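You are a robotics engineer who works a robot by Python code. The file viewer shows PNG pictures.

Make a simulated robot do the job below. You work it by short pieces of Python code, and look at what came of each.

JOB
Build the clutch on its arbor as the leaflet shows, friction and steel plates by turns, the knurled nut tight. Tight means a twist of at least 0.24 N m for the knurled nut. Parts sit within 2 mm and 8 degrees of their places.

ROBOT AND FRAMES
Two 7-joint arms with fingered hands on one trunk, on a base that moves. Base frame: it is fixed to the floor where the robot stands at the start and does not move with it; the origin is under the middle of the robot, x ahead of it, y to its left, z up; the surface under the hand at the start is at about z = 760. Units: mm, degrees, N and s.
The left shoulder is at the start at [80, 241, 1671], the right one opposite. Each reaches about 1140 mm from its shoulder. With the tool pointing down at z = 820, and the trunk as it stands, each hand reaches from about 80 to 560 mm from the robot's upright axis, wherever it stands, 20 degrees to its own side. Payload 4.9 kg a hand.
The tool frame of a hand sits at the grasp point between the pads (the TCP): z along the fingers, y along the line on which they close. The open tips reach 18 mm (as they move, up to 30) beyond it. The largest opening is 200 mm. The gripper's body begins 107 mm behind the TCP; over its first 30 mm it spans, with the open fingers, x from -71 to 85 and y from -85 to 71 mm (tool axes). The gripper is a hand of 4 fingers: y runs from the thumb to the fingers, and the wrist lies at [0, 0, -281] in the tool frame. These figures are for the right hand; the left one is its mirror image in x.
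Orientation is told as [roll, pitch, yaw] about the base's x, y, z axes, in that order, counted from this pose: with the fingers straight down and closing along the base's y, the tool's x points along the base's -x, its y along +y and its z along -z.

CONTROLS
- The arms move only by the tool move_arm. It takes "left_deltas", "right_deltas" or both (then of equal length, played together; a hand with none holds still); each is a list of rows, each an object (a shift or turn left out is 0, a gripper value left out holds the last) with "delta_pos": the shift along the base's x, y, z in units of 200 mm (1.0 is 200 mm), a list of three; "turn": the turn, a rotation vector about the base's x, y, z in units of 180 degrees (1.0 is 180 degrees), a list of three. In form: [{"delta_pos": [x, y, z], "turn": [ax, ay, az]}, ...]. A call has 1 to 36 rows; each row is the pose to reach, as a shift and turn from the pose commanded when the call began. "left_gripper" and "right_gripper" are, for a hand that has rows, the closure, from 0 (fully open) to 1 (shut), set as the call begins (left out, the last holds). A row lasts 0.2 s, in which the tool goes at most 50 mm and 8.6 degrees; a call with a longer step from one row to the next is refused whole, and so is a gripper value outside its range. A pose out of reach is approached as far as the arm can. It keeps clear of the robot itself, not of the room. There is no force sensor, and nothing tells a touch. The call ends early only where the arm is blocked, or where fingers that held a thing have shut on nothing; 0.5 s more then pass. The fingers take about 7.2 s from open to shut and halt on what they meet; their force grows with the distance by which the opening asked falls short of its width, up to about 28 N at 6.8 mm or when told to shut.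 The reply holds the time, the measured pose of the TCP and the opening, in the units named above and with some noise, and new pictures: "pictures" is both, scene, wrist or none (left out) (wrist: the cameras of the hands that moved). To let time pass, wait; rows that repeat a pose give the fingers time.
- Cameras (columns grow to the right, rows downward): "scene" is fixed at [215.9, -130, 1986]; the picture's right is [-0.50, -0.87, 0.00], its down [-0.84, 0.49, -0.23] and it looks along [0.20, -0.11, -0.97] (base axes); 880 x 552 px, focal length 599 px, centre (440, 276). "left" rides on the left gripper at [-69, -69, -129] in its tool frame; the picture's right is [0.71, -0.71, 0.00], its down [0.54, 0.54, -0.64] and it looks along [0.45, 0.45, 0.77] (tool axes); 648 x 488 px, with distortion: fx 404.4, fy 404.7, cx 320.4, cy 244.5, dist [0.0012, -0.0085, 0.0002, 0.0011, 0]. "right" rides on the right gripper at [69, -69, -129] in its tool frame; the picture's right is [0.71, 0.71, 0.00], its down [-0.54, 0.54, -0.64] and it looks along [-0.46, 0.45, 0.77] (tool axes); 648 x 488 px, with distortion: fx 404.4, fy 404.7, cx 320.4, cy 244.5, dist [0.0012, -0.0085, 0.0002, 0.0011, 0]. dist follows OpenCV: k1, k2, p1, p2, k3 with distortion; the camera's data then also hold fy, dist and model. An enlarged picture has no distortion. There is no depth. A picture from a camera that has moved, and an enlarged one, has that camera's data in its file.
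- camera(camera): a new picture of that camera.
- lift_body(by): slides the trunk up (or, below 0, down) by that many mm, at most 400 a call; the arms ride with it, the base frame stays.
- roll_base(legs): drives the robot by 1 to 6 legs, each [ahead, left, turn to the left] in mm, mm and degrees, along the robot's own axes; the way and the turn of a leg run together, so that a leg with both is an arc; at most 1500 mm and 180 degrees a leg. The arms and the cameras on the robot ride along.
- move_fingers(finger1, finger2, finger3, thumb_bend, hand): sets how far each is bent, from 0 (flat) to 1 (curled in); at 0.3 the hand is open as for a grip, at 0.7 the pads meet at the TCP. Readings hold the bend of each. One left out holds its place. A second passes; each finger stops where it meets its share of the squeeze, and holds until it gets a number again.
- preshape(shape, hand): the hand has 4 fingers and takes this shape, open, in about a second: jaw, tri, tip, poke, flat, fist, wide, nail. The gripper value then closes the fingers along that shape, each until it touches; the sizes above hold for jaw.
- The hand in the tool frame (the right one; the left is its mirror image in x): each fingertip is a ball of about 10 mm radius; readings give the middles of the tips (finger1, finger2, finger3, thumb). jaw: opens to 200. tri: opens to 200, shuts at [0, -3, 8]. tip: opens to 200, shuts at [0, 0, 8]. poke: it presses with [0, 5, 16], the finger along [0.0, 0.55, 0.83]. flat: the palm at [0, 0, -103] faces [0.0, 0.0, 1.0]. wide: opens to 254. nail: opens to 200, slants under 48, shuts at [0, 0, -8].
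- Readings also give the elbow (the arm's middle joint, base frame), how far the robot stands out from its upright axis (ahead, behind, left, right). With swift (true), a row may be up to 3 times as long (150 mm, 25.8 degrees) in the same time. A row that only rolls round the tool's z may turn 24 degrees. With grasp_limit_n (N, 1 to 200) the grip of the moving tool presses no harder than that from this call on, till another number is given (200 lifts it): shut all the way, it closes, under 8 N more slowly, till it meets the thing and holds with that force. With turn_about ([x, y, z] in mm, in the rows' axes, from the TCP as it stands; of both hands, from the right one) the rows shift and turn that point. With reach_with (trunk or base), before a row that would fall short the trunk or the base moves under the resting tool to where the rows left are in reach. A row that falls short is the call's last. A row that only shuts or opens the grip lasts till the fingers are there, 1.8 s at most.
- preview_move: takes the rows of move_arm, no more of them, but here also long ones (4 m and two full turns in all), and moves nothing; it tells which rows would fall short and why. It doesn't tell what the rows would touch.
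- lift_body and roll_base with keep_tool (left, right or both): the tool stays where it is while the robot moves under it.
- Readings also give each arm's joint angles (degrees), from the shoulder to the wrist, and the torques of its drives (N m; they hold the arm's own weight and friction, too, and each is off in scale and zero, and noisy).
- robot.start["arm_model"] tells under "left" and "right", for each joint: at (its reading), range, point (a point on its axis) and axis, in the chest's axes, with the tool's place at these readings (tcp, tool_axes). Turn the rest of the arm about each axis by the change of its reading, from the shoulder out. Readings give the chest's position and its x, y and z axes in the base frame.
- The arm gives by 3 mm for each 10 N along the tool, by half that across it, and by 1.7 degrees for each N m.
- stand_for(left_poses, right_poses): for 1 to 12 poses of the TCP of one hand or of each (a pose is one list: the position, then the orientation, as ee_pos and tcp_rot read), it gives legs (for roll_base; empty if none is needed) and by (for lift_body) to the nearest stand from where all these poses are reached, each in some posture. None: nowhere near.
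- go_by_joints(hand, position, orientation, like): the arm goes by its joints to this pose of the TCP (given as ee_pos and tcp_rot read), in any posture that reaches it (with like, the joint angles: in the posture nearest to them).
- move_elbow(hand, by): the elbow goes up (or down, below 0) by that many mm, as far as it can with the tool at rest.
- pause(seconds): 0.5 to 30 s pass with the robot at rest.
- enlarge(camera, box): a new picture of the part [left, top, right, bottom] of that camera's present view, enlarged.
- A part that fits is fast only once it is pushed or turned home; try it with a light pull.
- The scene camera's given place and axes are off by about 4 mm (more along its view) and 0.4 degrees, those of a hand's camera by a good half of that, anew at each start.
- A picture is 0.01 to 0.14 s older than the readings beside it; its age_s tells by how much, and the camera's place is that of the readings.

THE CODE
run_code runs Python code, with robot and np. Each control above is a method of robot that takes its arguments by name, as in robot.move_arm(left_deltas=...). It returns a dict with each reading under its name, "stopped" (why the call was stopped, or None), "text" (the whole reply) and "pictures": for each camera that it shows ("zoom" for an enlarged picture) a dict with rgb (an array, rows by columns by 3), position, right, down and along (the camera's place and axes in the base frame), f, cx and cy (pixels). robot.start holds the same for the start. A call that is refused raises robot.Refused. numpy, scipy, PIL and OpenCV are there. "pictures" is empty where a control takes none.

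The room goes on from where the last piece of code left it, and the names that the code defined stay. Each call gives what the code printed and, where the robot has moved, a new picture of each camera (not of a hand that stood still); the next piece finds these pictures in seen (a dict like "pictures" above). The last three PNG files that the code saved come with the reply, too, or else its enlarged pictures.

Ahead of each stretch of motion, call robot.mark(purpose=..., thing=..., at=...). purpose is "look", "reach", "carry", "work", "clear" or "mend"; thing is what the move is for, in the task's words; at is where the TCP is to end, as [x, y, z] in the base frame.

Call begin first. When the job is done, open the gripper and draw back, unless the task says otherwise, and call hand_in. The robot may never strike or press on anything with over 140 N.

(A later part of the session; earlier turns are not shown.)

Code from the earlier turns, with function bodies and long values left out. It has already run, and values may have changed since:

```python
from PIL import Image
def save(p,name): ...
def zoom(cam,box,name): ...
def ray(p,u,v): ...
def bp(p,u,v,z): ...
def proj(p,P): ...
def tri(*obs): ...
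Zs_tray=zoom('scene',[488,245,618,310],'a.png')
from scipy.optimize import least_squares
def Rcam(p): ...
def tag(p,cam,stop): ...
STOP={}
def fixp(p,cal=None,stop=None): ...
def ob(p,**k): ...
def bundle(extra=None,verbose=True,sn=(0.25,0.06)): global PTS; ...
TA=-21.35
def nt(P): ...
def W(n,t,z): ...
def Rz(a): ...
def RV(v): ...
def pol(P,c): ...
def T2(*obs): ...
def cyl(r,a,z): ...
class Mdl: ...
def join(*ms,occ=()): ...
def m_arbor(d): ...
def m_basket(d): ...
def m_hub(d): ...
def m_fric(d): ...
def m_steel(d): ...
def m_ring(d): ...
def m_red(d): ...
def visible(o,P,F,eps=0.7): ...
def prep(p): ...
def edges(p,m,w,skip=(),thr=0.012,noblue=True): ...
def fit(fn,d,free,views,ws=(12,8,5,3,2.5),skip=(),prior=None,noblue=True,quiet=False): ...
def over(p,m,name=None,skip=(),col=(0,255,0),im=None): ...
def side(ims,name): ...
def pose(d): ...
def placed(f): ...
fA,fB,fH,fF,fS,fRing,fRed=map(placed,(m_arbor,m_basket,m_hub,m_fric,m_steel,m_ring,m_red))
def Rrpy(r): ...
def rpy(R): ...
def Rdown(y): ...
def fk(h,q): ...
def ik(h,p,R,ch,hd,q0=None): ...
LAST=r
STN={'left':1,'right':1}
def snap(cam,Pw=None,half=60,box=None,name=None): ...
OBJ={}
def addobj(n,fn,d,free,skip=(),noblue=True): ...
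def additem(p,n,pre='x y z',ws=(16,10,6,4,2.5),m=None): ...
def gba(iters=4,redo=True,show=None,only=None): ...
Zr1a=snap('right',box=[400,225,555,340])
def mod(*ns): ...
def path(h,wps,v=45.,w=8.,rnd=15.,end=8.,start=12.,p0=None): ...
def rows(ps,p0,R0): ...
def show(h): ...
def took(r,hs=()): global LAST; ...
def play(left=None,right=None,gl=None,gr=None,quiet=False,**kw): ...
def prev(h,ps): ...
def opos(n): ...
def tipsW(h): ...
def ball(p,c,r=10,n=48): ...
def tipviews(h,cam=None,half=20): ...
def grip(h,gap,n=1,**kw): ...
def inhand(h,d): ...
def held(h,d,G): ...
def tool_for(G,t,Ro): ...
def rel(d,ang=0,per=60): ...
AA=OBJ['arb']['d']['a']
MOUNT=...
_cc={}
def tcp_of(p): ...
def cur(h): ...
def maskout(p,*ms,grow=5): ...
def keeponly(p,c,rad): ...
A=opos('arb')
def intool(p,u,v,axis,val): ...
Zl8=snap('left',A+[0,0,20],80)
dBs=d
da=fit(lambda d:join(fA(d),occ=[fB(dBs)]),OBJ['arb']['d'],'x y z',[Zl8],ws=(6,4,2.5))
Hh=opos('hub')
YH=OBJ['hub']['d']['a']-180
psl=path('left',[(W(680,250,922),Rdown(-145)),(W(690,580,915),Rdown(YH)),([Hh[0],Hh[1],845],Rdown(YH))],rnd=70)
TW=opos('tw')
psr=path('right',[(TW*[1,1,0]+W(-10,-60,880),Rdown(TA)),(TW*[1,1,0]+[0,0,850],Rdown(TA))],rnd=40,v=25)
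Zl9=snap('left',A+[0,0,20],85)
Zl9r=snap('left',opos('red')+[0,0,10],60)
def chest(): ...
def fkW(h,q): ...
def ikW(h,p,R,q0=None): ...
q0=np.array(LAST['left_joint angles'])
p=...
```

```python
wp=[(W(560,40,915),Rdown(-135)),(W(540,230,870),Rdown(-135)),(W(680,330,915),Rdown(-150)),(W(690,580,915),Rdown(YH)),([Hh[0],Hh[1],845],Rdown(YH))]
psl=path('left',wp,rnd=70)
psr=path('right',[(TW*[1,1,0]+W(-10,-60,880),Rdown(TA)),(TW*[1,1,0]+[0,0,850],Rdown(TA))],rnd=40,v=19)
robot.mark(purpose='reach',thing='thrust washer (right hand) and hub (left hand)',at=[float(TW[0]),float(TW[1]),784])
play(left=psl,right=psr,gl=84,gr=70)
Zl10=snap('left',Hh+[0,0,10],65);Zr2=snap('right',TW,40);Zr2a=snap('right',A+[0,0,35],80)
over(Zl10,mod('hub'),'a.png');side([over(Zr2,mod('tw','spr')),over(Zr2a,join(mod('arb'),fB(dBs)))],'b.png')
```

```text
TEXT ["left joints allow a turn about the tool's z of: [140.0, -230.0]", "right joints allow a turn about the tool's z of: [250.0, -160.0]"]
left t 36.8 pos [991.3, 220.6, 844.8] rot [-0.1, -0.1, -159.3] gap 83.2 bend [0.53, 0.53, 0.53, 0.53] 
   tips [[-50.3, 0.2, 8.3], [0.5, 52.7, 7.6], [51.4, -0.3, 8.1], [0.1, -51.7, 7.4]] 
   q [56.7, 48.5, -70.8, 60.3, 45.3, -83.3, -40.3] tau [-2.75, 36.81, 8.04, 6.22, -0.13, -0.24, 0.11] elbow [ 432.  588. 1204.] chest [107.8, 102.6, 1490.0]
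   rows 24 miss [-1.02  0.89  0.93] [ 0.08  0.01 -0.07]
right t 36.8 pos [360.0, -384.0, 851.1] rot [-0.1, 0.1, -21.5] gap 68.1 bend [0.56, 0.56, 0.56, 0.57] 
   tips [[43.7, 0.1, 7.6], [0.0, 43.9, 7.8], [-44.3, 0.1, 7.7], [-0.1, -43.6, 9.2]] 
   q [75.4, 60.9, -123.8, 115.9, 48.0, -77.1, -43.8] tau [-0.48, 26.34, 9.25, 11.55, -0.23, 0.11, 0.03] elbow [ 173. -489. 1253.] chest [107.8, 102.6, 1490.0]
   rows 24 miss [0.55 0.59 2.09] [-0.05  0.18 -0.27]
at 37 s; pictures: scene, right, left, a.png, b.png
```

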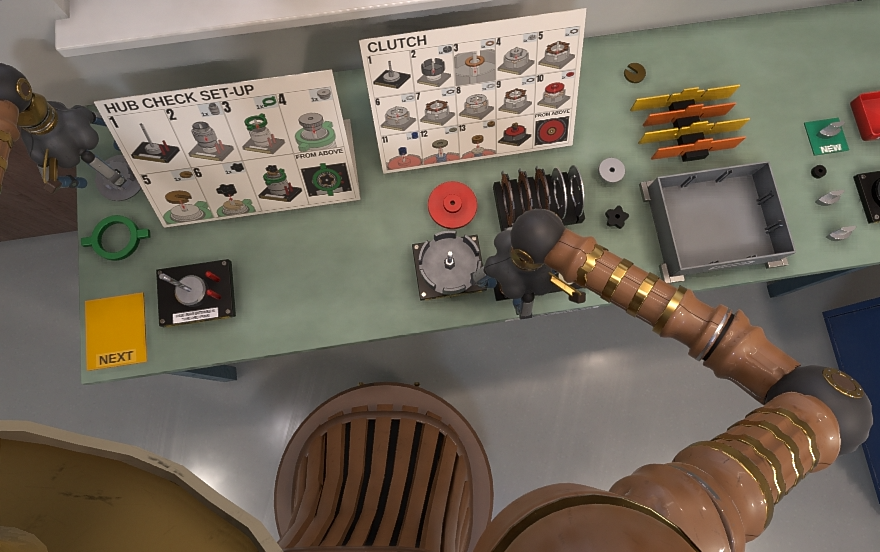

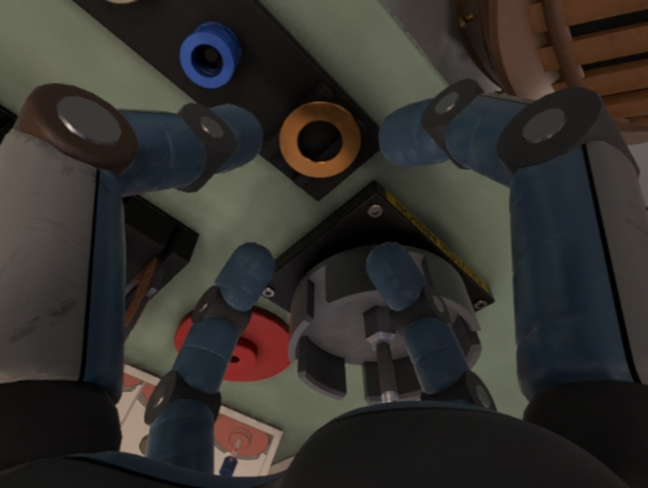

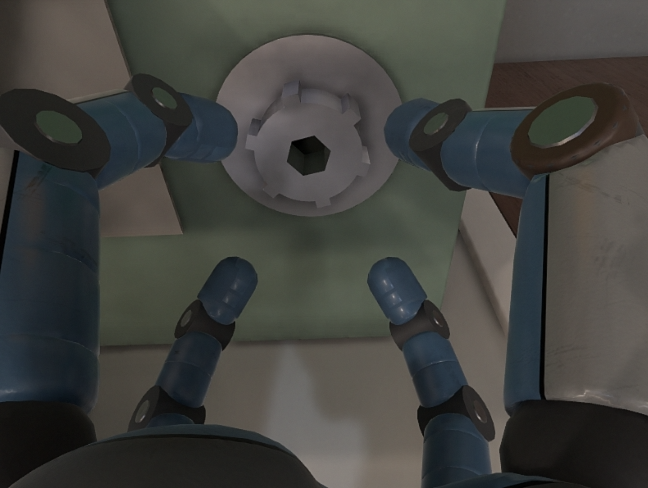

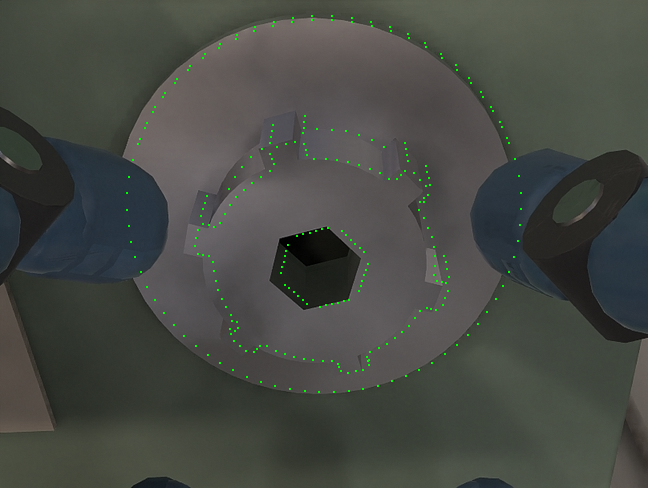

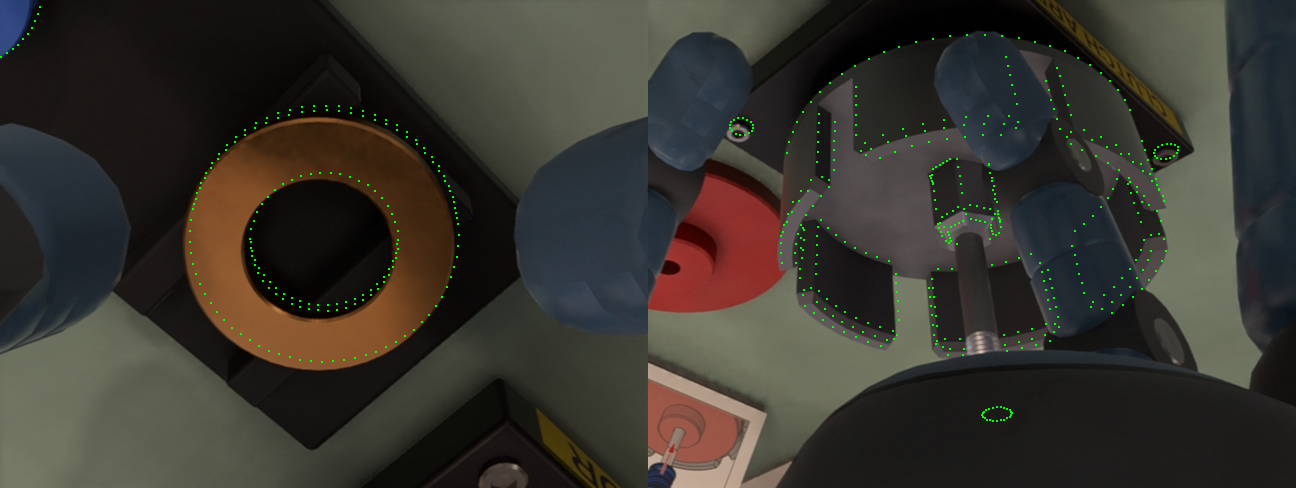

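```python
_edges0=edges
def edges(p,m,w,skip=(),thr=0.012,noblue=True):
    if '_occ' in p: m=join(m,occ=p['_occ'])
    return _edges0(p,m,w,skip,thr,noblue)
SN=np.array([.4]*3+[.08]*3)
Zs3=snap('scene',A+[0,0,25],80);Zr2s=snap('right',opos('spr'),30)
for p in (Zs3,Zl8,Zl9,Zr2a,Zl9r): p['_occ']=[fB(dBs)]
d=dict(OBJ['bas']['d']);d.update(x=A[0],y=A[1],z=A[2]+.5,a=AA);addobj('bas2',fB,d,'x y z a')
for p in (Zs3,Zl8,Zl9,Zr2a): additem(p,'bas2')
for p in (Zl8,Zl9,Zr2a): additem(p,'arb',ws=(8,6,4,2.5))
additem(Zl9r,'red',ws=(8,6,4,2.5));additem(Zr2,'tw');additem(Zr2s,'spr',pre='x y')
OBJ['hub']['d'].update(h=24,hf=4);additem(Zl10,'hub')
gba(6)
over(Zl10,mod('hub'),'a.png');side([over(Zr2,mod('tw','spr')),over(Zr2a,mod('arb','bas2'))],'b.png')
zs,ims=tipviews('right');side([i.resize((486,366)) for i in ims],'c.png')
```

```text
item s0 bas2 shift [-0.28 -0.34  0.25] inl 225 of 329
  item l8 bas2 shift [1.31 0.13 0.54] inl 256 of 356
  item l9 bas2 shift [ 1.25 -0.58 -0.31] inl 159 of 218
  item r10 bas2 shift [ 0.5  -1.04  2.56] inl 198 of 302
  item l8 arb shift [1.61 0.41 0.49] inl 105 of 111
  item l9 arb shift [ 1.43 -0.33 -0.04] inl 112 of 122
  item r10 arb shift [ 0.99 -0.69  2.34] inl 72 of 126
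  item l9 red shift [ 1.3  -0.5  -0.58] inl 133 of 168
  item r10 tw shift [ 0.32 -0.9   2.99] inl 105 of 120
  item r10 spr shift [ 1.62 -1.18  0.  ] inl 72 of 120
  item l10 hub shift [-1.63 -1.77  1.72] inl 213 of 236
scene [-2.53  1.61 -2.98 -0.45  0.33  0.14] sd [0.67 0.96 1.74 0.04 0.03 0.02]
left [ 2.47 -1.9  -1.53  0.02  0.21  0.02] sd [0.29 1.13 1.34 0.05 0.05 0.04]
right [-0.97 -0.2  -1.78 -0.17 -0.01  0.06] sd [0.47 1.15 1.37 0.06 0.06 0.05]
arb {'x': 459.35, 'y': -297.68, 'z': 788.13, 'a': -21.4, 'rd': 40.0, 'rh': 11.59, 'rh2': 8.08, 'h1': 27.54, 'h2': 30.81, 'rt': 4.02, 'ht': 90.9, 'rs': 4.36, 'hs': -11.22, 'sx': 51.15, 'sy': 61.16} sd [0.27 0.26 1.74]
bas {'x': 601.14, 'y': 7.01, 'z': 758.29, 'a': 8.18, 'rh': 12.0, 'hf': 4.96, 'ro': 62.16, 'ri': 55.86, 'h1': 35.11, 'h2': 38.13, 'w': 22.28, 'c': 1.69} sd [0.27 0.26 1.75]
hub {'x': 990.99, 'y': 218.33, 'z': 758.29, 'a': 20.68, 'rh': 11.93, 'h': 26.36, 'hf': 6.31, 'rb': 27.99, 'rt': 32.54, 'w': 4.03, 'ro': 53.0} sd [0.41 0.37 1.78]
red {'x': 575.58, 'y': -374.37, 'h': 18.49, 'ro': 52.07, 'hf': 8.28, 'rb': 19.13, 'ri': 5.47} sd [0.28 0.27 1.74]
tw {'x': 360.59, 'y': -385.6, 'z': 777.44, 'ro': 22.05, 'ri': 12.16} sd [0.29 0.29 1.73]
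spr {'x': 340.25, 'y': -450.24, 'z': 786.9, 'ro': 12.24, 'ri': 7.13} sd [0.3  0.3  1.73]
wa {'x': 317.46, 'y': -497.73, 'z': 779.44, 'ro': 18.1, 'ri': 5.5} sd [0.31 0.31 1.73]
nut {'x': 301.17, 'y': -547.85, 'z': 780.33, 'ro': 15.96, 'ri': 5.4} sd [0.33 0.32 1.73]
F1 {'x': 511.43, 'y': -466.6, 'z': 820.33, 'ro': 53.7, 'ri': 35.54, 'rt': 62.04, 'w': 7.09, 'h': 2.01} sd [0.29 0.28 1.73]
F2 {'x': 498.3, 'y': -500.23, 'z': 820.33, 'ro': 53.63, 'ri': 35.75, 'rt': 62.11, 'w': 7.2, 'h': 2.08} sd [0.3  0.29 1.73]
F3 {'x': 485.07, 'y': -533.77, 'z': 820.53, 'ro': 53.79, 'ri': 35.59, 'rt': 62.07, 'w': 7.18, 'h': 2.06} sd [0.31 0.3  1.73]
bas2 {'x': 459.08, 'y': -297.96, 'z': 788.52, 'a': -21.38} sd [0.28 0.26 1.73]
l0 [ 0.31 -0.14 -0.4   0.08  0.1   0.02]
l1 [-0.16 -0.07  0.99 -0.03 -0.11  0.04]
l10 [ 0.17  0.12 -0.07 -0.02  0.03 -0.01]
l2 [-0.    0.25 -0.89 -0.03 -0.01  0.  ]
l3 [-0.06  0.17  0.83  0.01  0.    0.01]
l6 [-0.2   0.68  0.03 -0.06 -0.02  0.  ]
l8 [-0.26 -0.74 -0.    0.05 -0.02 -0.02]
l9 [ 0.28 -0.33 -0.5   0.01  0.04 -0.04]
r0 [-0.33  0.11 -0.71  0.   -0.03 -0.03]
r1 [-0.23  0.49  0.03 -0.1   0.02  0.  ]
r10 [ 0.53 -0.61  0.66  0.08  0.02  0.03]
[('s0', 'arb', 239, 0.78), ('s0', 'tw', 120, 0.73), ('s0', 'wa', 120, 0.56), ('s0', 'nut', 120, 0.87), ('r10', 'bas2', 257, 0.46), ('r10', 'arb', 93, 0.38), ('r10', 'tw', 117, 0.28), ('r10', 'spr', 120, 0.19), ('l10', 'hub', 217, 0.11)]
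at 37 s; pictures: a.png, b.png, c.png
```

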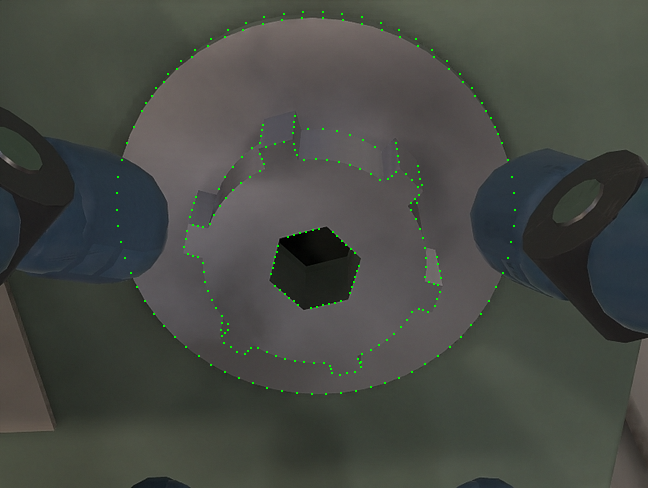

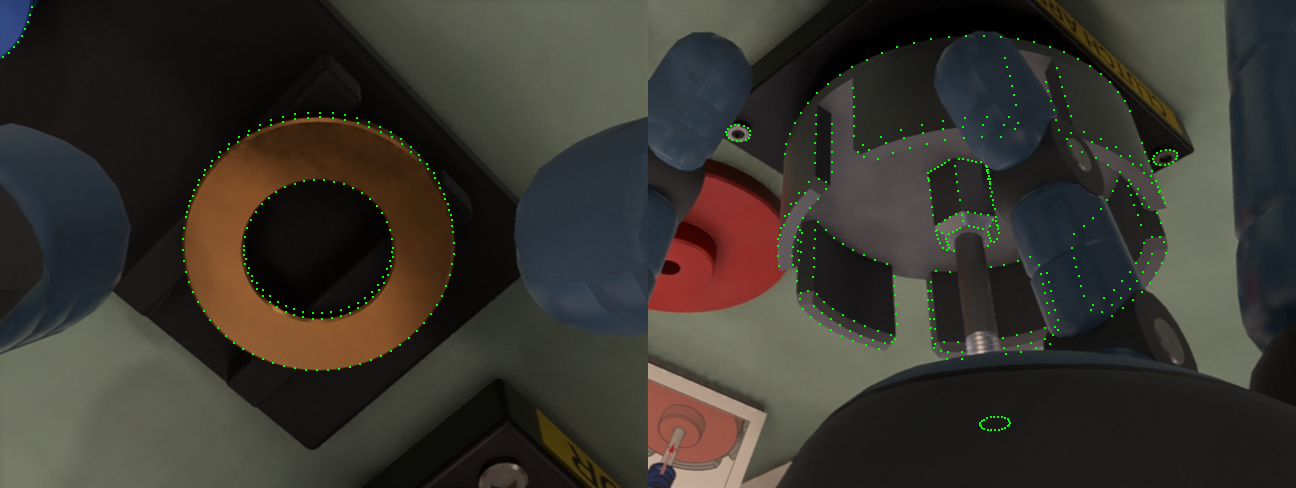

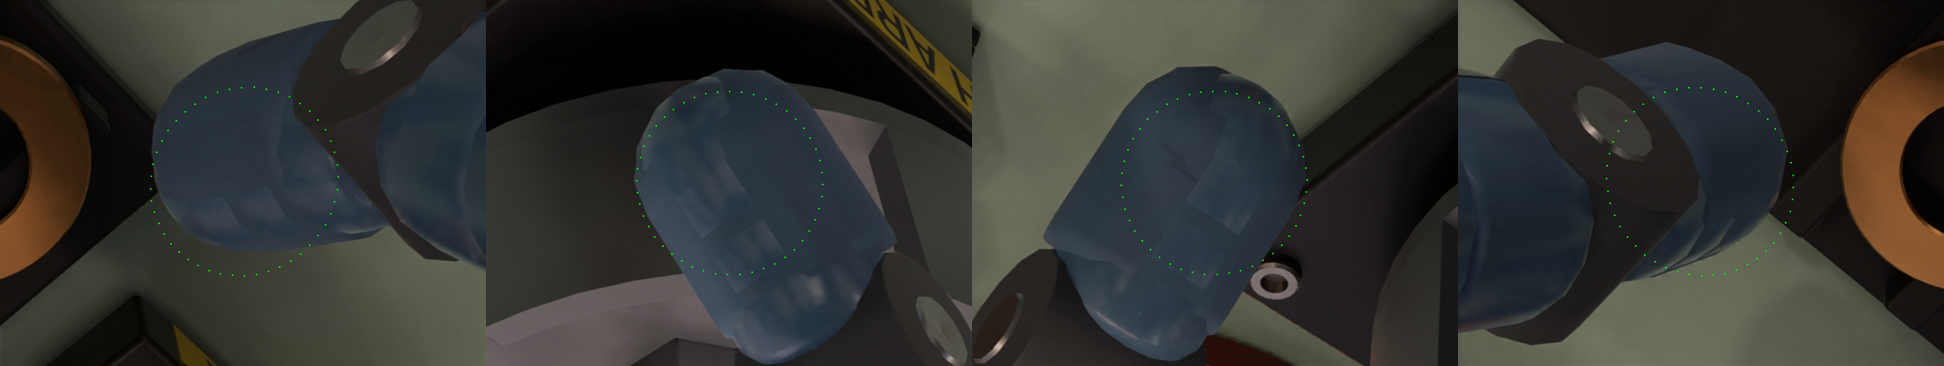

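```python
def cur(h):
    k=(h,STN[h])
    if k not in _cc: _cc[k]=tcp_of(snap(h))
    return _cc[k][0].copy(),_cc[k][1].copy()
def errv(h):
    """error of the present reading as the pictures tell it (true - read)"""
    s=h[0]+str(STN[h]);p,R=cur(h);t,Rm=MOUNT[h]
    if s not in STOP: return np.zeros(3)
    e=STOP[s];Rc=R@Rm;return Rc@e[:3]+np.cross(Rc@np.radians(e[3:]),-R@t)
TW=opos('tw');print(errv('right'),errv('left'),np.array(LAST['right_ee_pos'])-cur('right')[0])
play(right=path('right',[(np.array([TW[0],TW[1],786.5])-errv('right')*.6,Rdown(TA))],v=14,end=4),gr=53)
Zr3=snap('right',TW,50)
d=fit(fRing,OBJ['tw']['d'],'x y z',[Zr3],skip=('bot','inb'),ws=(16,10,6,4,2.5));print(inhand('right',d)[1])
over(Zr3,join(fRing(d),*[ball(Zr3,c) for c in tipsW('right')]),'a.png');snap('scene',TW,70,name='b.png')
```

```text
[-0.44  0.44 -1.04] [0.19 0.2  0.16] [-0.7   0.83 -0.99]
TEXT ["right joints allow a turn about the tool's z of: [250.0, -150.0]"]
right t 38.5 pos [360.7, -385.9, 786.6] rot [-0.4, -0.3, -21.2] gap 53.2 bend [0.59, 0.59, 0.59, 0.59] 
   tips [[36.5, -0.3, 7.9], [0.9, 35.4, 8.5], [-35.3, -0.2, 8.0], [0.1, -35.9, 7.9]] 
   q [74.5, 57.3, -127.4, 108.1, 44.2, -71.4, -45.9] tau [-0.77, 24.95, 6.77, 9.95, -0.19, 0.5, 0.05] elbow [ 175. -470. 1228.] chest [107.8, 103.0, 1490.1]
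   rows 6 miss [-1.12 -0.15  0.41] [-0.38 -0.06  0.16]
{'x': 359.58, 'y': -385.89, 'z': 778.54} vis 120 found 115 inl 106 med 0.30
[0.22 0.1  8.98]
at 38 s; pictures: scene, right, a.png, b.png
```

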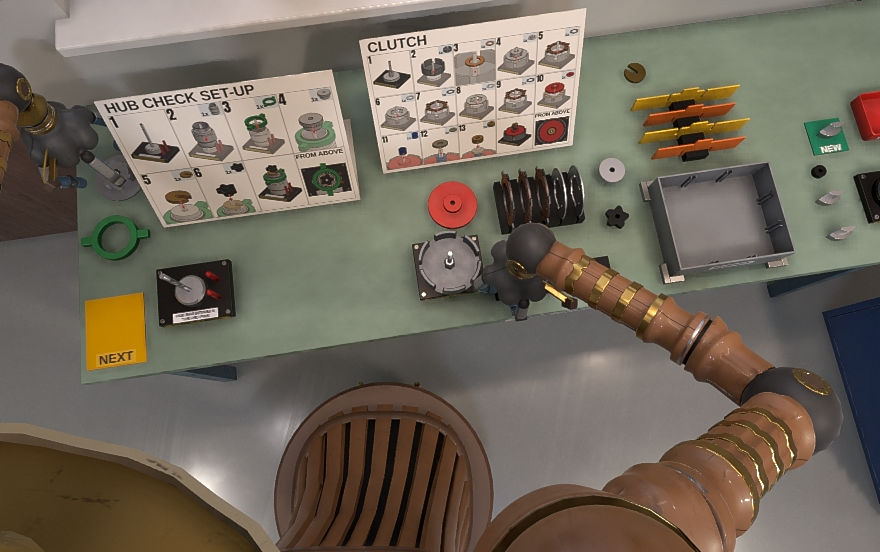

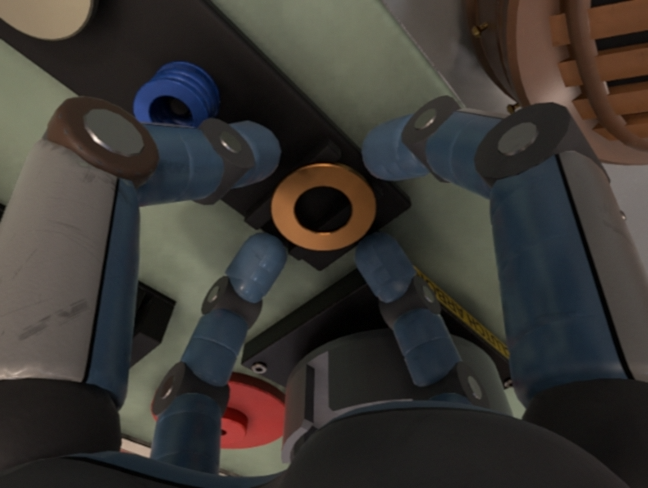

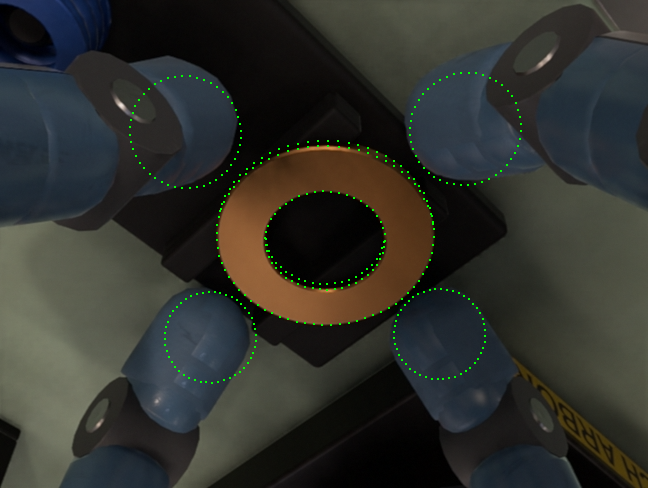

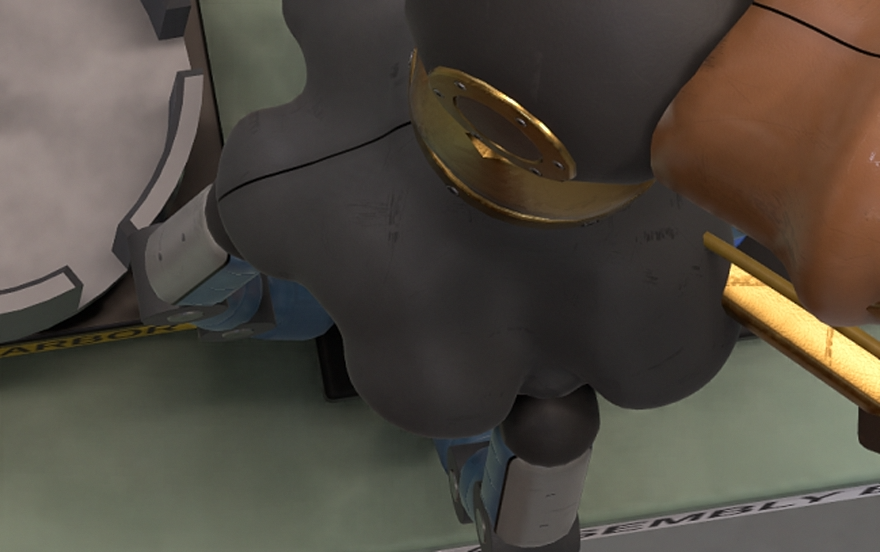

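```python
additem(Zr3,'tw')
grip('right',0,grasp_limit_n=12)
Zr4=snap('right',TW,50)
d=fit(fRing,{**OBJ['tw']['d'],'rx':0,'ry':0},'x y z rx ry',[Zr4],skip=('bot','inb'),ws=(16,10,6,4,2.5));G=inhand('right',d);print(G[1],G[0][:,2])
over(Zr4,join(fRing(d),*[ball(Zr4,c) for c in tipsW('right')]),'a.png')
```

```text
item r11 tw shift [-1.01 -0.3   1.1 ] inl 106 of 120
TEXT ["right joints allow a turn about the tool's z of: [250.0, -150.0]"]
right t 40.0 pos [360.5, -386.1, 786.5] rot [-0.2, -0.2, -21.1] gap 39.1 bend [0.63, 0.59, 0.59, 0.63] 
   tips [[27.7, -1.3, 9.1], [0.9, 35.4, 8.5], [-35.7, -0.9, 7.6], [0.0, -23.5, 7.1]] 
   q [74.5, 57.4, -127.4, 108.1, 44.4, -71.3, -46.0] tau [-0.25, 23.94, 7.39, 10.09, -0.2, 0.67, -0.08] elbow [ 175. -470. 1228.] chest [107.8, 102.9, 1490.0]
{'x': 364.79, 'y': -383.51, 'z': 778.06, 'rx': -0.11, 'ry': -0.5} vis 117 found 110 inl 102 med 0.34
[-3.89  4.42  9.34] [ 0.01 -0.01 -1.  ]
at 40 s; pictures: scene, right, a.png
```

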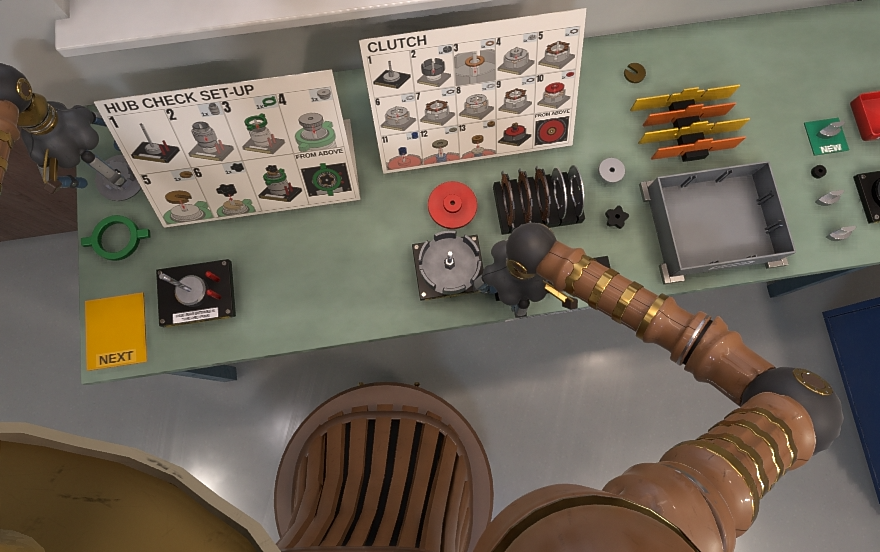

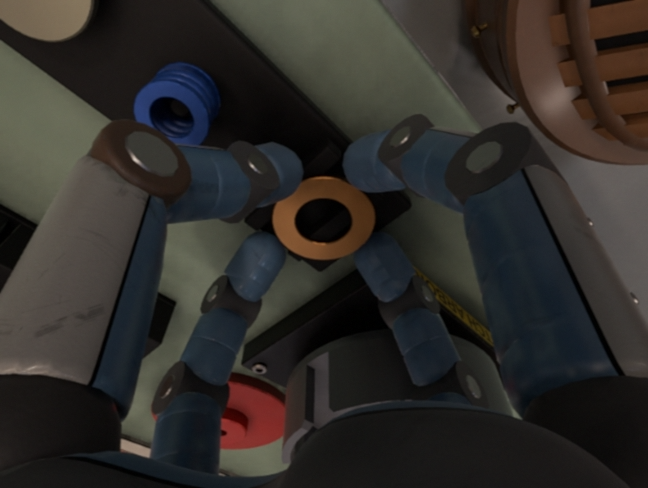

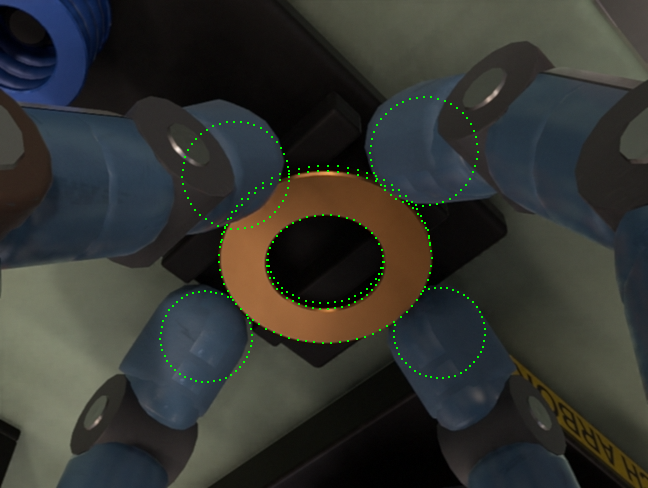

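```python
A=opos('arb');AA=OBJ['arb']['d']['a']
robot.mark(purpose='carry',thing='thrust washer',at=[float(A[0]),float(A[1]),818])
p,R=cur('right')
play(right=path('right',[(p+[0,0,22],None)],v=8,start=6))
Zr5=snap('right',cur('right')[0]-[0,0,9],50)
d=fit(fRing,held('right',d,G),'x y z rx ry',[Zr5],skip=('bot','inb'),ws=(16,10,6,4,2.5));G=inhand('right',d);print(G[1],G[0][:,2])
over(Zr5,join(fRing(d),*[ball(Zr5,c) for c in tipsW('right')]),'a.png')
```

```text
TEXT ["right joints allow a turn about the tool's z of: [250.0, -150.0]"]
right t 41.1 pos [359.9, -385.5, 807.2] rot [-0.2, -0.3, -21.1] gap 36.2 bend [0.67, 0.62, 0.62, 0.64] 
   tips [[20.0, -1.6, 6.4], [2.3, 30.8, 7.1], [-30.2, -2.0, 7.5], [0.1, -17.5, 5.4]] 
   q [75.0, 58.7, -126.6, 111.0, 45.3, -72.9, -45.3] tau [-0.45, 27.21, 8.86, 11.26, -0.33, 0.11, 0.07] elbow [ 175. -477. 1236.] chest [108.2, 102.4, 1490.0]
   rows 3 miss [ 0.52  0.64 -2.37] [-0.06 -0.18  0.11]
{'x': 371.58, 'y': -380.01, 'z': 787.27, 'rx': -1.9, 'ry': -4.13} vis 91 found 72 inl 46 med 0.59
[-8.64  9.38 19.78] [ 0.09 -0.   -1.  ]
at 41 s; pictures: scene, right, a.png
```

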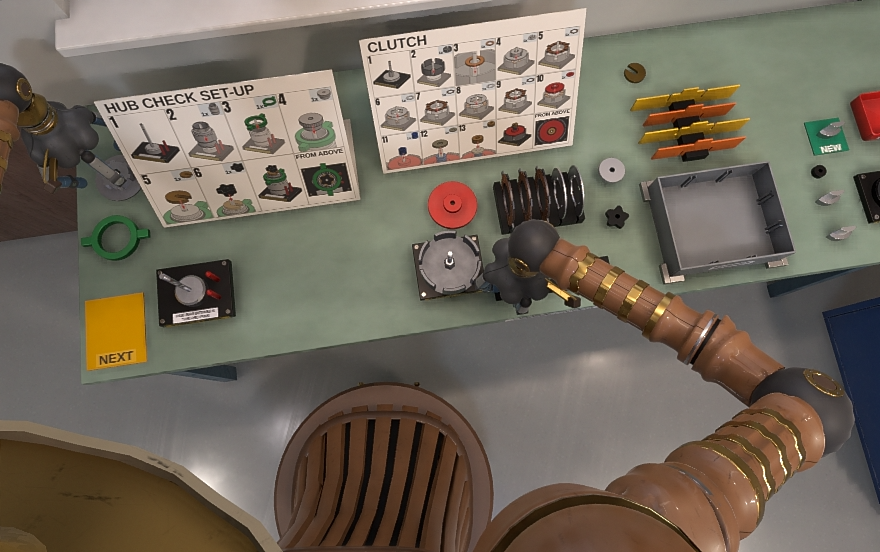

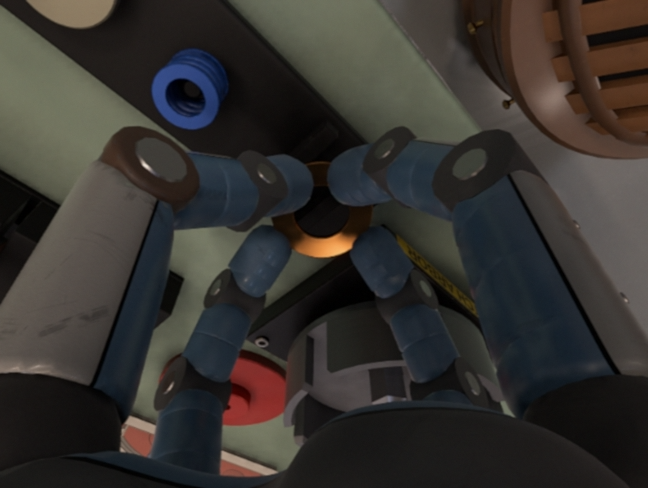

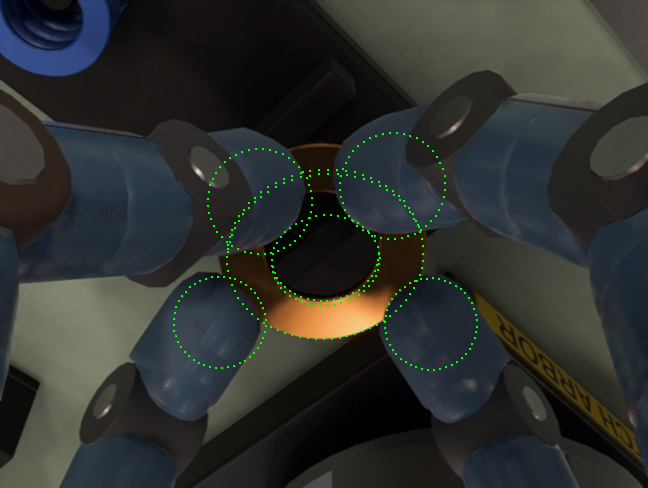

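```python
def fitpts(fn,d,free,obs,prior=None):
    """obs: (picture, group, [(u,v)...]) points lying on an edge group"""
    d=dict(d);free=free.split();x0=np.array([d.get(k,0) for k in free],float)
    def res(x):
        m=fn({**d,**dict(zip(free,x))});r=[]
        for p,g,uvs in obs:
            q=fixp(p);k=m.G==g;uv=proj(q,m.P[k]);tv=proj(q,m.P[k]+.05*m.D[k])-uv;tv/=np.linalg.norm(tv,axis=1)[:,None]
            for a in uvs:
                i=np.linalg.norm(uv-a,axis=1).argmin();e=uv[i]-a;r.append(e[0]*tv[i,1]-e[1]*tv[i,0])
        return np.r_[r,(x-x0)*.01]
    s=least_squares(res,x0,diff_step=None);d.update(zip(free,map(float,s.x)));print('pts rms %.2f'%s.fun.std());return d
d=fitpts(fRing,held('right',d,G),'x y z rx ry',[(Zr5,'out',[(325,145),(292,150),(220,258),(424,250),(322,338),(270,324),(375,324)]),(Zr5,'in',[(322,192),(322,298),(380,250),(270,266)])])
d=fit(fRing,d,'x y z rx ry',[Zr5],skip=('bot','inb'),ws=(6,4,2.5));G=inhand('right',d);print(G[1],G[0][:,2],nt(pose(d)[1]-TW),nt(pose(d)[0][:,2]))
m=fRing(d);k=m.G=='bot';print('lowest',nt(m.P[k][m.P[k][:,2].argmin()]-TW))
Ro,to=pose(d)
for c in tipsW('right'): print(pol(Ro.T@(c-to),[0,0]))
z=snap('right',to,32);side([over(z,fRing(d)),Image.fromarray(np.clip(255*(z['rgb']/255.)**.5,0,255).astype(np.uint8))],'a.png')
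snap('scene',TW,60,name='b.png')
```

```text
pts rms 0.43
{'x': 363.49, 'y': -384.69, 'z': 794.18, 'rx': 8.14, 'ry': -8.49} vis 86 found 73 inl 61 med 0.29
[-2.81  2.08 12.87] [ 0.17 -0.18 -0.97] [ 2.37  1.9  16.74] [-0.18 -0.18  0.97]
lowest [-12.78 -12.4    9.25]
[ 21.41 164.85  10.84]
[29.72 78.04  1.2 ]
[ 28.18 -27.74   1.25]
[  17.87 -114.78   11.31]
at 41 s; pictures: a.png, b.png
```

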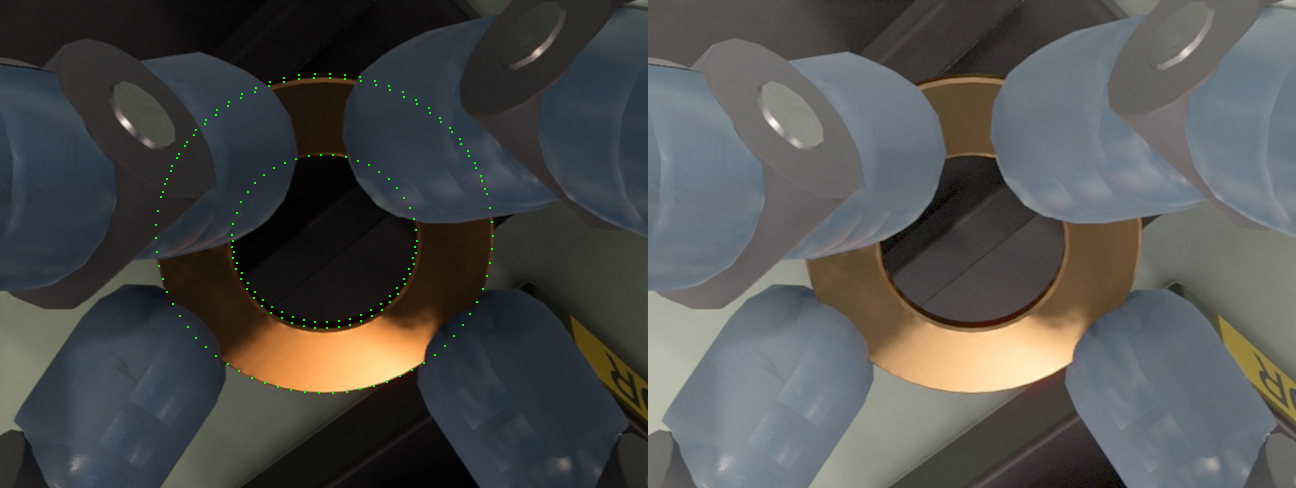

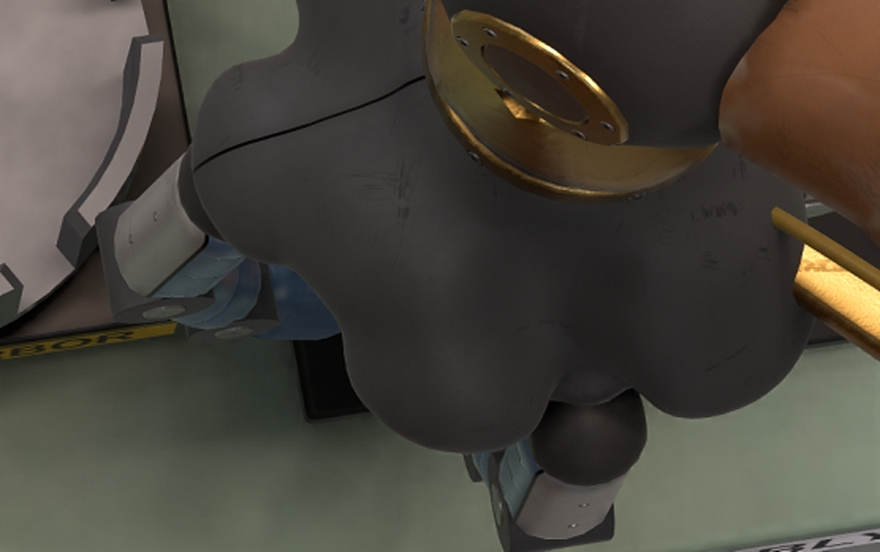

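```python
robot.mark(purpose='mend',thing='thrust washer',at=[float(TW[0]),float(TW[1]),788])
p,R=cur('right')
play(right=path('right',[(p+[0,0,-11],None)],v=6,start=6,end=4))
grip('right',53)
Zr6=snap('right',TW,50)
d=fit(fRing,{**OBJ['tw']['d'],'x':TW[0]+3,'y':TW[1]+1},'x y',[Zr6],skip=('bot','inb'),ws=(25,16,10,6,4,2.5));d=fit(fRing,d,'x y z',[Zr6],skip=('bot','inb'),ws=(6,4,2.5));G=inhand('right',d);print(G[1])
over(Zr6,join(fRing(d),*[ball(Zr6,c) for c in tipsW('right')]),'a.png')
```

```text
TEXT ["right joints allow a turn about the tool's z of: [250.0, -150.0]"]
right t 42.2 pos [361.3, -384.6, 795.4] rot [-0.3, -0.2, -21.0] gap 36.6 bend [0.67, 0.62, 0.62, 0.64] 
   tips [[20.0, -1.6, 6.4], [1.5, 30.4, 6.0], [-29.9, -3.1, 5.8], [0.1, -17.5, 5.4]] 
   q [74.7, 58.0, -127.1, 109.4, 44.8, -72.0, -45.6] tau [0.71, 26.14, 8.61, 12.03, -0.4, 0.24, 0.02] elbow [ 179. -472. 1232.] chest [108.1, 102.6, 1490.0]
   rows 3 miss [-0.73  0.57  0.79] [ 0.17  0.01 -0.  ]
TEXT ["right joints allow a turn about the tool's z of: [250.0, -150.0]"]
right t 43.7 pos [361.3, -384.7, 795.6] rot [-0.3, -0.2, -21.1] gap 53.9 bend [0.6, 0.59, 0.59, 0.59] 
   tips [[35.7, 0.5, 7.6], [0.6, 36.8, 8.2], [-36.2, 0.5, 8.1], [-0.8, -35.9, 7.8]] 
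   q [74.7, 58.0, -127.1, 109.5, 44.8, -72.0, -45.6] tau [-0.07, 26.51, 8.63, 11.58, -0.39, 0.18, 0.02] elbow [ 179. -472. 1232.] chest [108.1, 102.6, 1490.0]
{'x': 363.89, 'y': -384.06} vis 120 found 120 inl 81 med 0.67
{'x': 363.18, 'y': -384.4, 'z': 778.66} vis 120 found 117 inl 104 med 0.39
[-3.22  2.04 18.3 ]
at 44 s; pictures: scene, right, a.png
```

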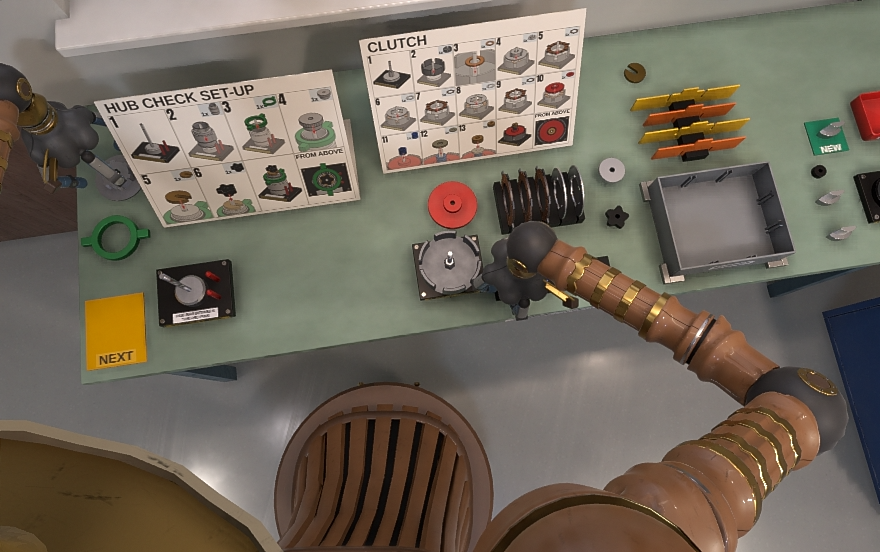

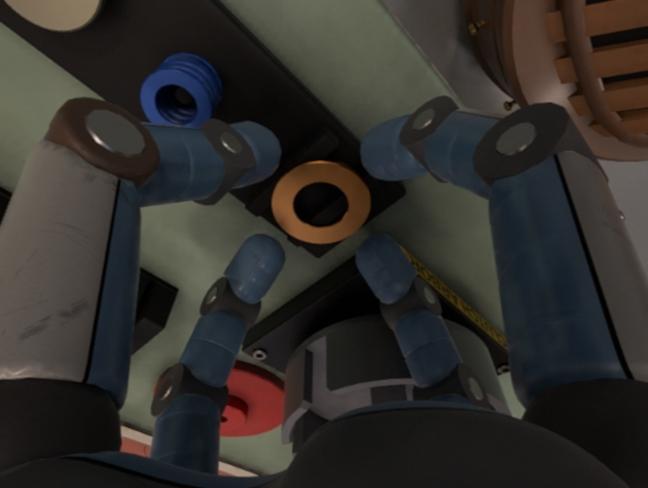

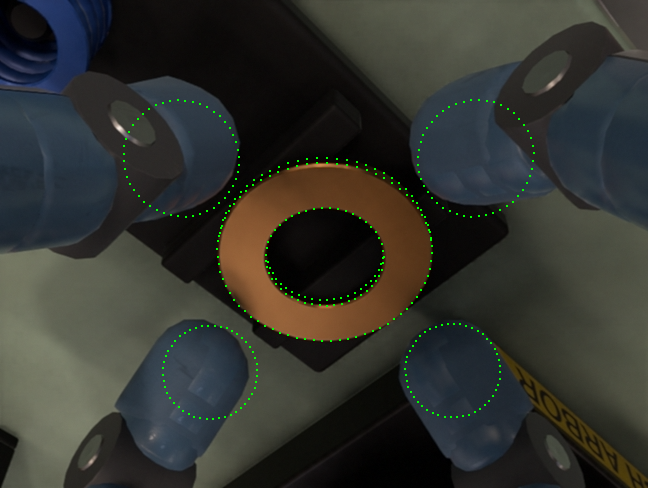

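```python
R6=snap('right')
def pins(p,obs):
    t,R=tcp_of(p);q=fixp(p);sx=1 if p['cam']=='right' else -1
    def pts(x):
        r,z,w=x;return np.array([[r*sx,-w,z],[w*sx,r,z],[-r*sx,-w,z],[w*sx,-r,z]])
    k=[i for i,o in enumerate(obs) if o is not None]
    s=least_squares(lambda x:(proj(q,pts(x)@R.T+t)[k]-np.array([obs[i] for i in k])).ravel(),[50,-20,11]);return s.x,s.fun
print('DIP',pins(R6,[(425,117),(427,297),(213,297),(229,144)]));print('PIP',pins(R6,[(517,138),(474,389),(164,394),(115,130)]))
ims=[]
for b in ([30,85,290,235],[355,85,615,235],[140,225,500,425]):
    z=snap('right',box=b);ims.append(Image.fromarray(np.clip(255*(z['rgb']/255.)**.6,0,255).astype(np.uint8)))
side(ims,'a.png')
for a,b in [((22,250),(311,448)),((107,241),(229,383)),((191,230),(146,326)),((220,390),(327,56))]:
    X,e=T2((Zs_tray,*a),(Zr2,*b));print(nt(X-TW),e)
print('basket',nt(opos('bas2')-TW))
```

```text
DIP (array([ 53.53, -12.42,  11.02]), array([ -3.66,  12.95,   2.49,   0.45,   3.3 ,   0.61,  -3.11, -13.71]))
PIP (array([ 73.83, -47.04,  11.33]), array([ 9.91, -3.26,  5.6 ,  0.4 ,  3.2 , -4.53,  8.38,  5.42]))
[ 34.19  32.2  -13.4 ] [0.38, 0.38]
[30.34  7.38 -3.44] [0.2, 0.2]
[ 25.37 -15.41  12.44] [1.42, 1.42]
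[-20.61 -19.21  -7.88] [0.68, 0.68]
basket [ 59.82 117.47  11.07]
at 44 s; pictures: a.png
```

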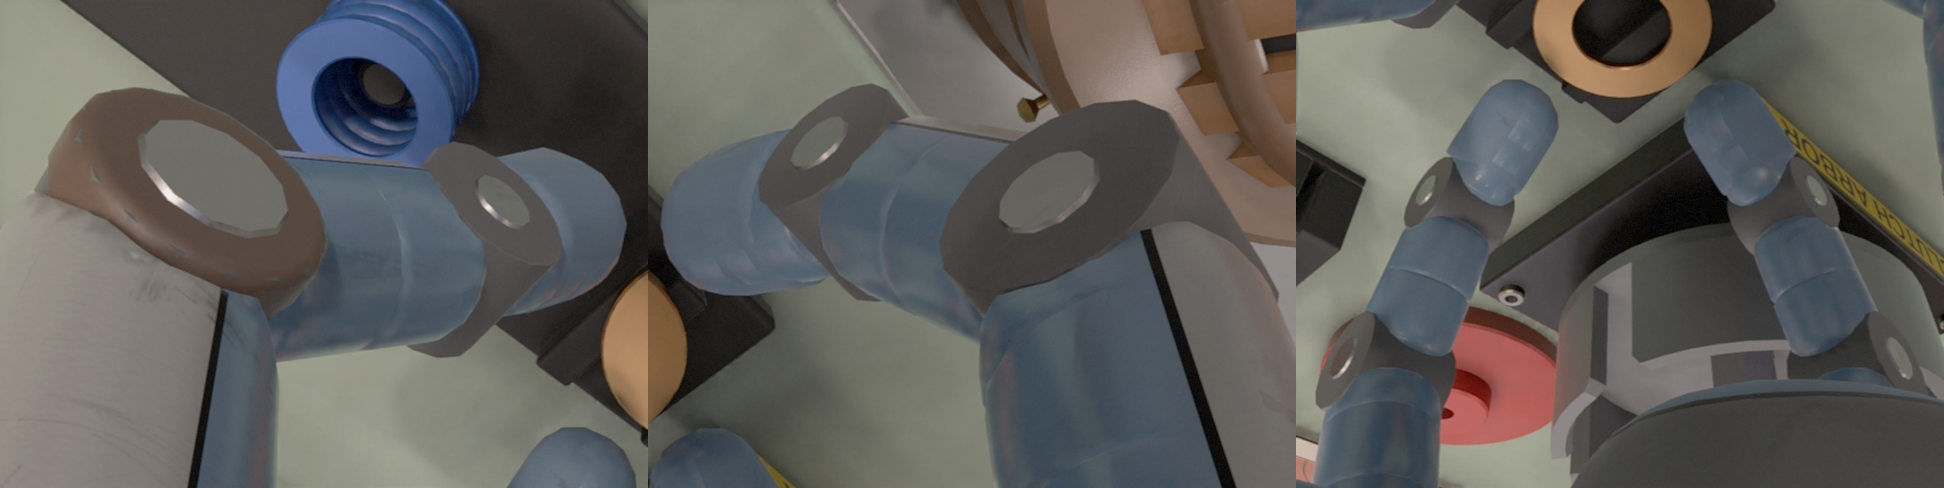

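```python
def bright(p,g=.5): return Image.fromarray(np.clip(255*(p['rgb']/255.)**g,0,255).astype(np.uint8))
q=fixp(Zs_tray)
for uv in [(86,244),(107,241),(115,410),(136,407),(168,233),(191,230),(198,395),(220,390)]: print(uv,nt(bp(q,*uv,TW[2]-2)-TW))
for uv in [(22,250),(55,436),(812,129),(852,314)]: print('tray',nt(bp(q,*uv,TW[2]-11)-TW))
print('washer now',nt(pose(d)[1]-TW),'hand',nt(cur('right')[0]-TW))
side([bright(Zs_tray,.45).crop((0,200,450,460)).resize((900,520)),bright(Zr1a,.45).crop((380,250,640,450)).resize((676,520))],'a.png')
side([bright(Zr2,.45),bright(Zr6,.45)],'b.png')
```

```text
(86, 244) [30.26 14.05 -2.  ]
(107, 241) [30.21  7.5  -2.  ]
(115, 410) [-22.17  14.42  -2.  ]
(136, 407) [-22.23   7.93  -2.  ]
(168, 233) [ 29.85 -11.49  -2.  ]
(191, 230) [ 29.7  -18.65  -2.  ]
(198, 395) [-21.45 -11.41  -2.  ]
(220, 390) [-20.94 -18.32  -2.  ]
tray [ 33.32  32.67 -11.  ]
tray [-25.81  32.72 -11.  ]
tray [  34.05 -217.53  -11.  ]
tray [ -25.57 -217.08  -11.  ]
washer now [1.97 2.06 1.22] hand [-1.32  0.02 19.51]
at 44 s; pictures: a.png, b.png
```

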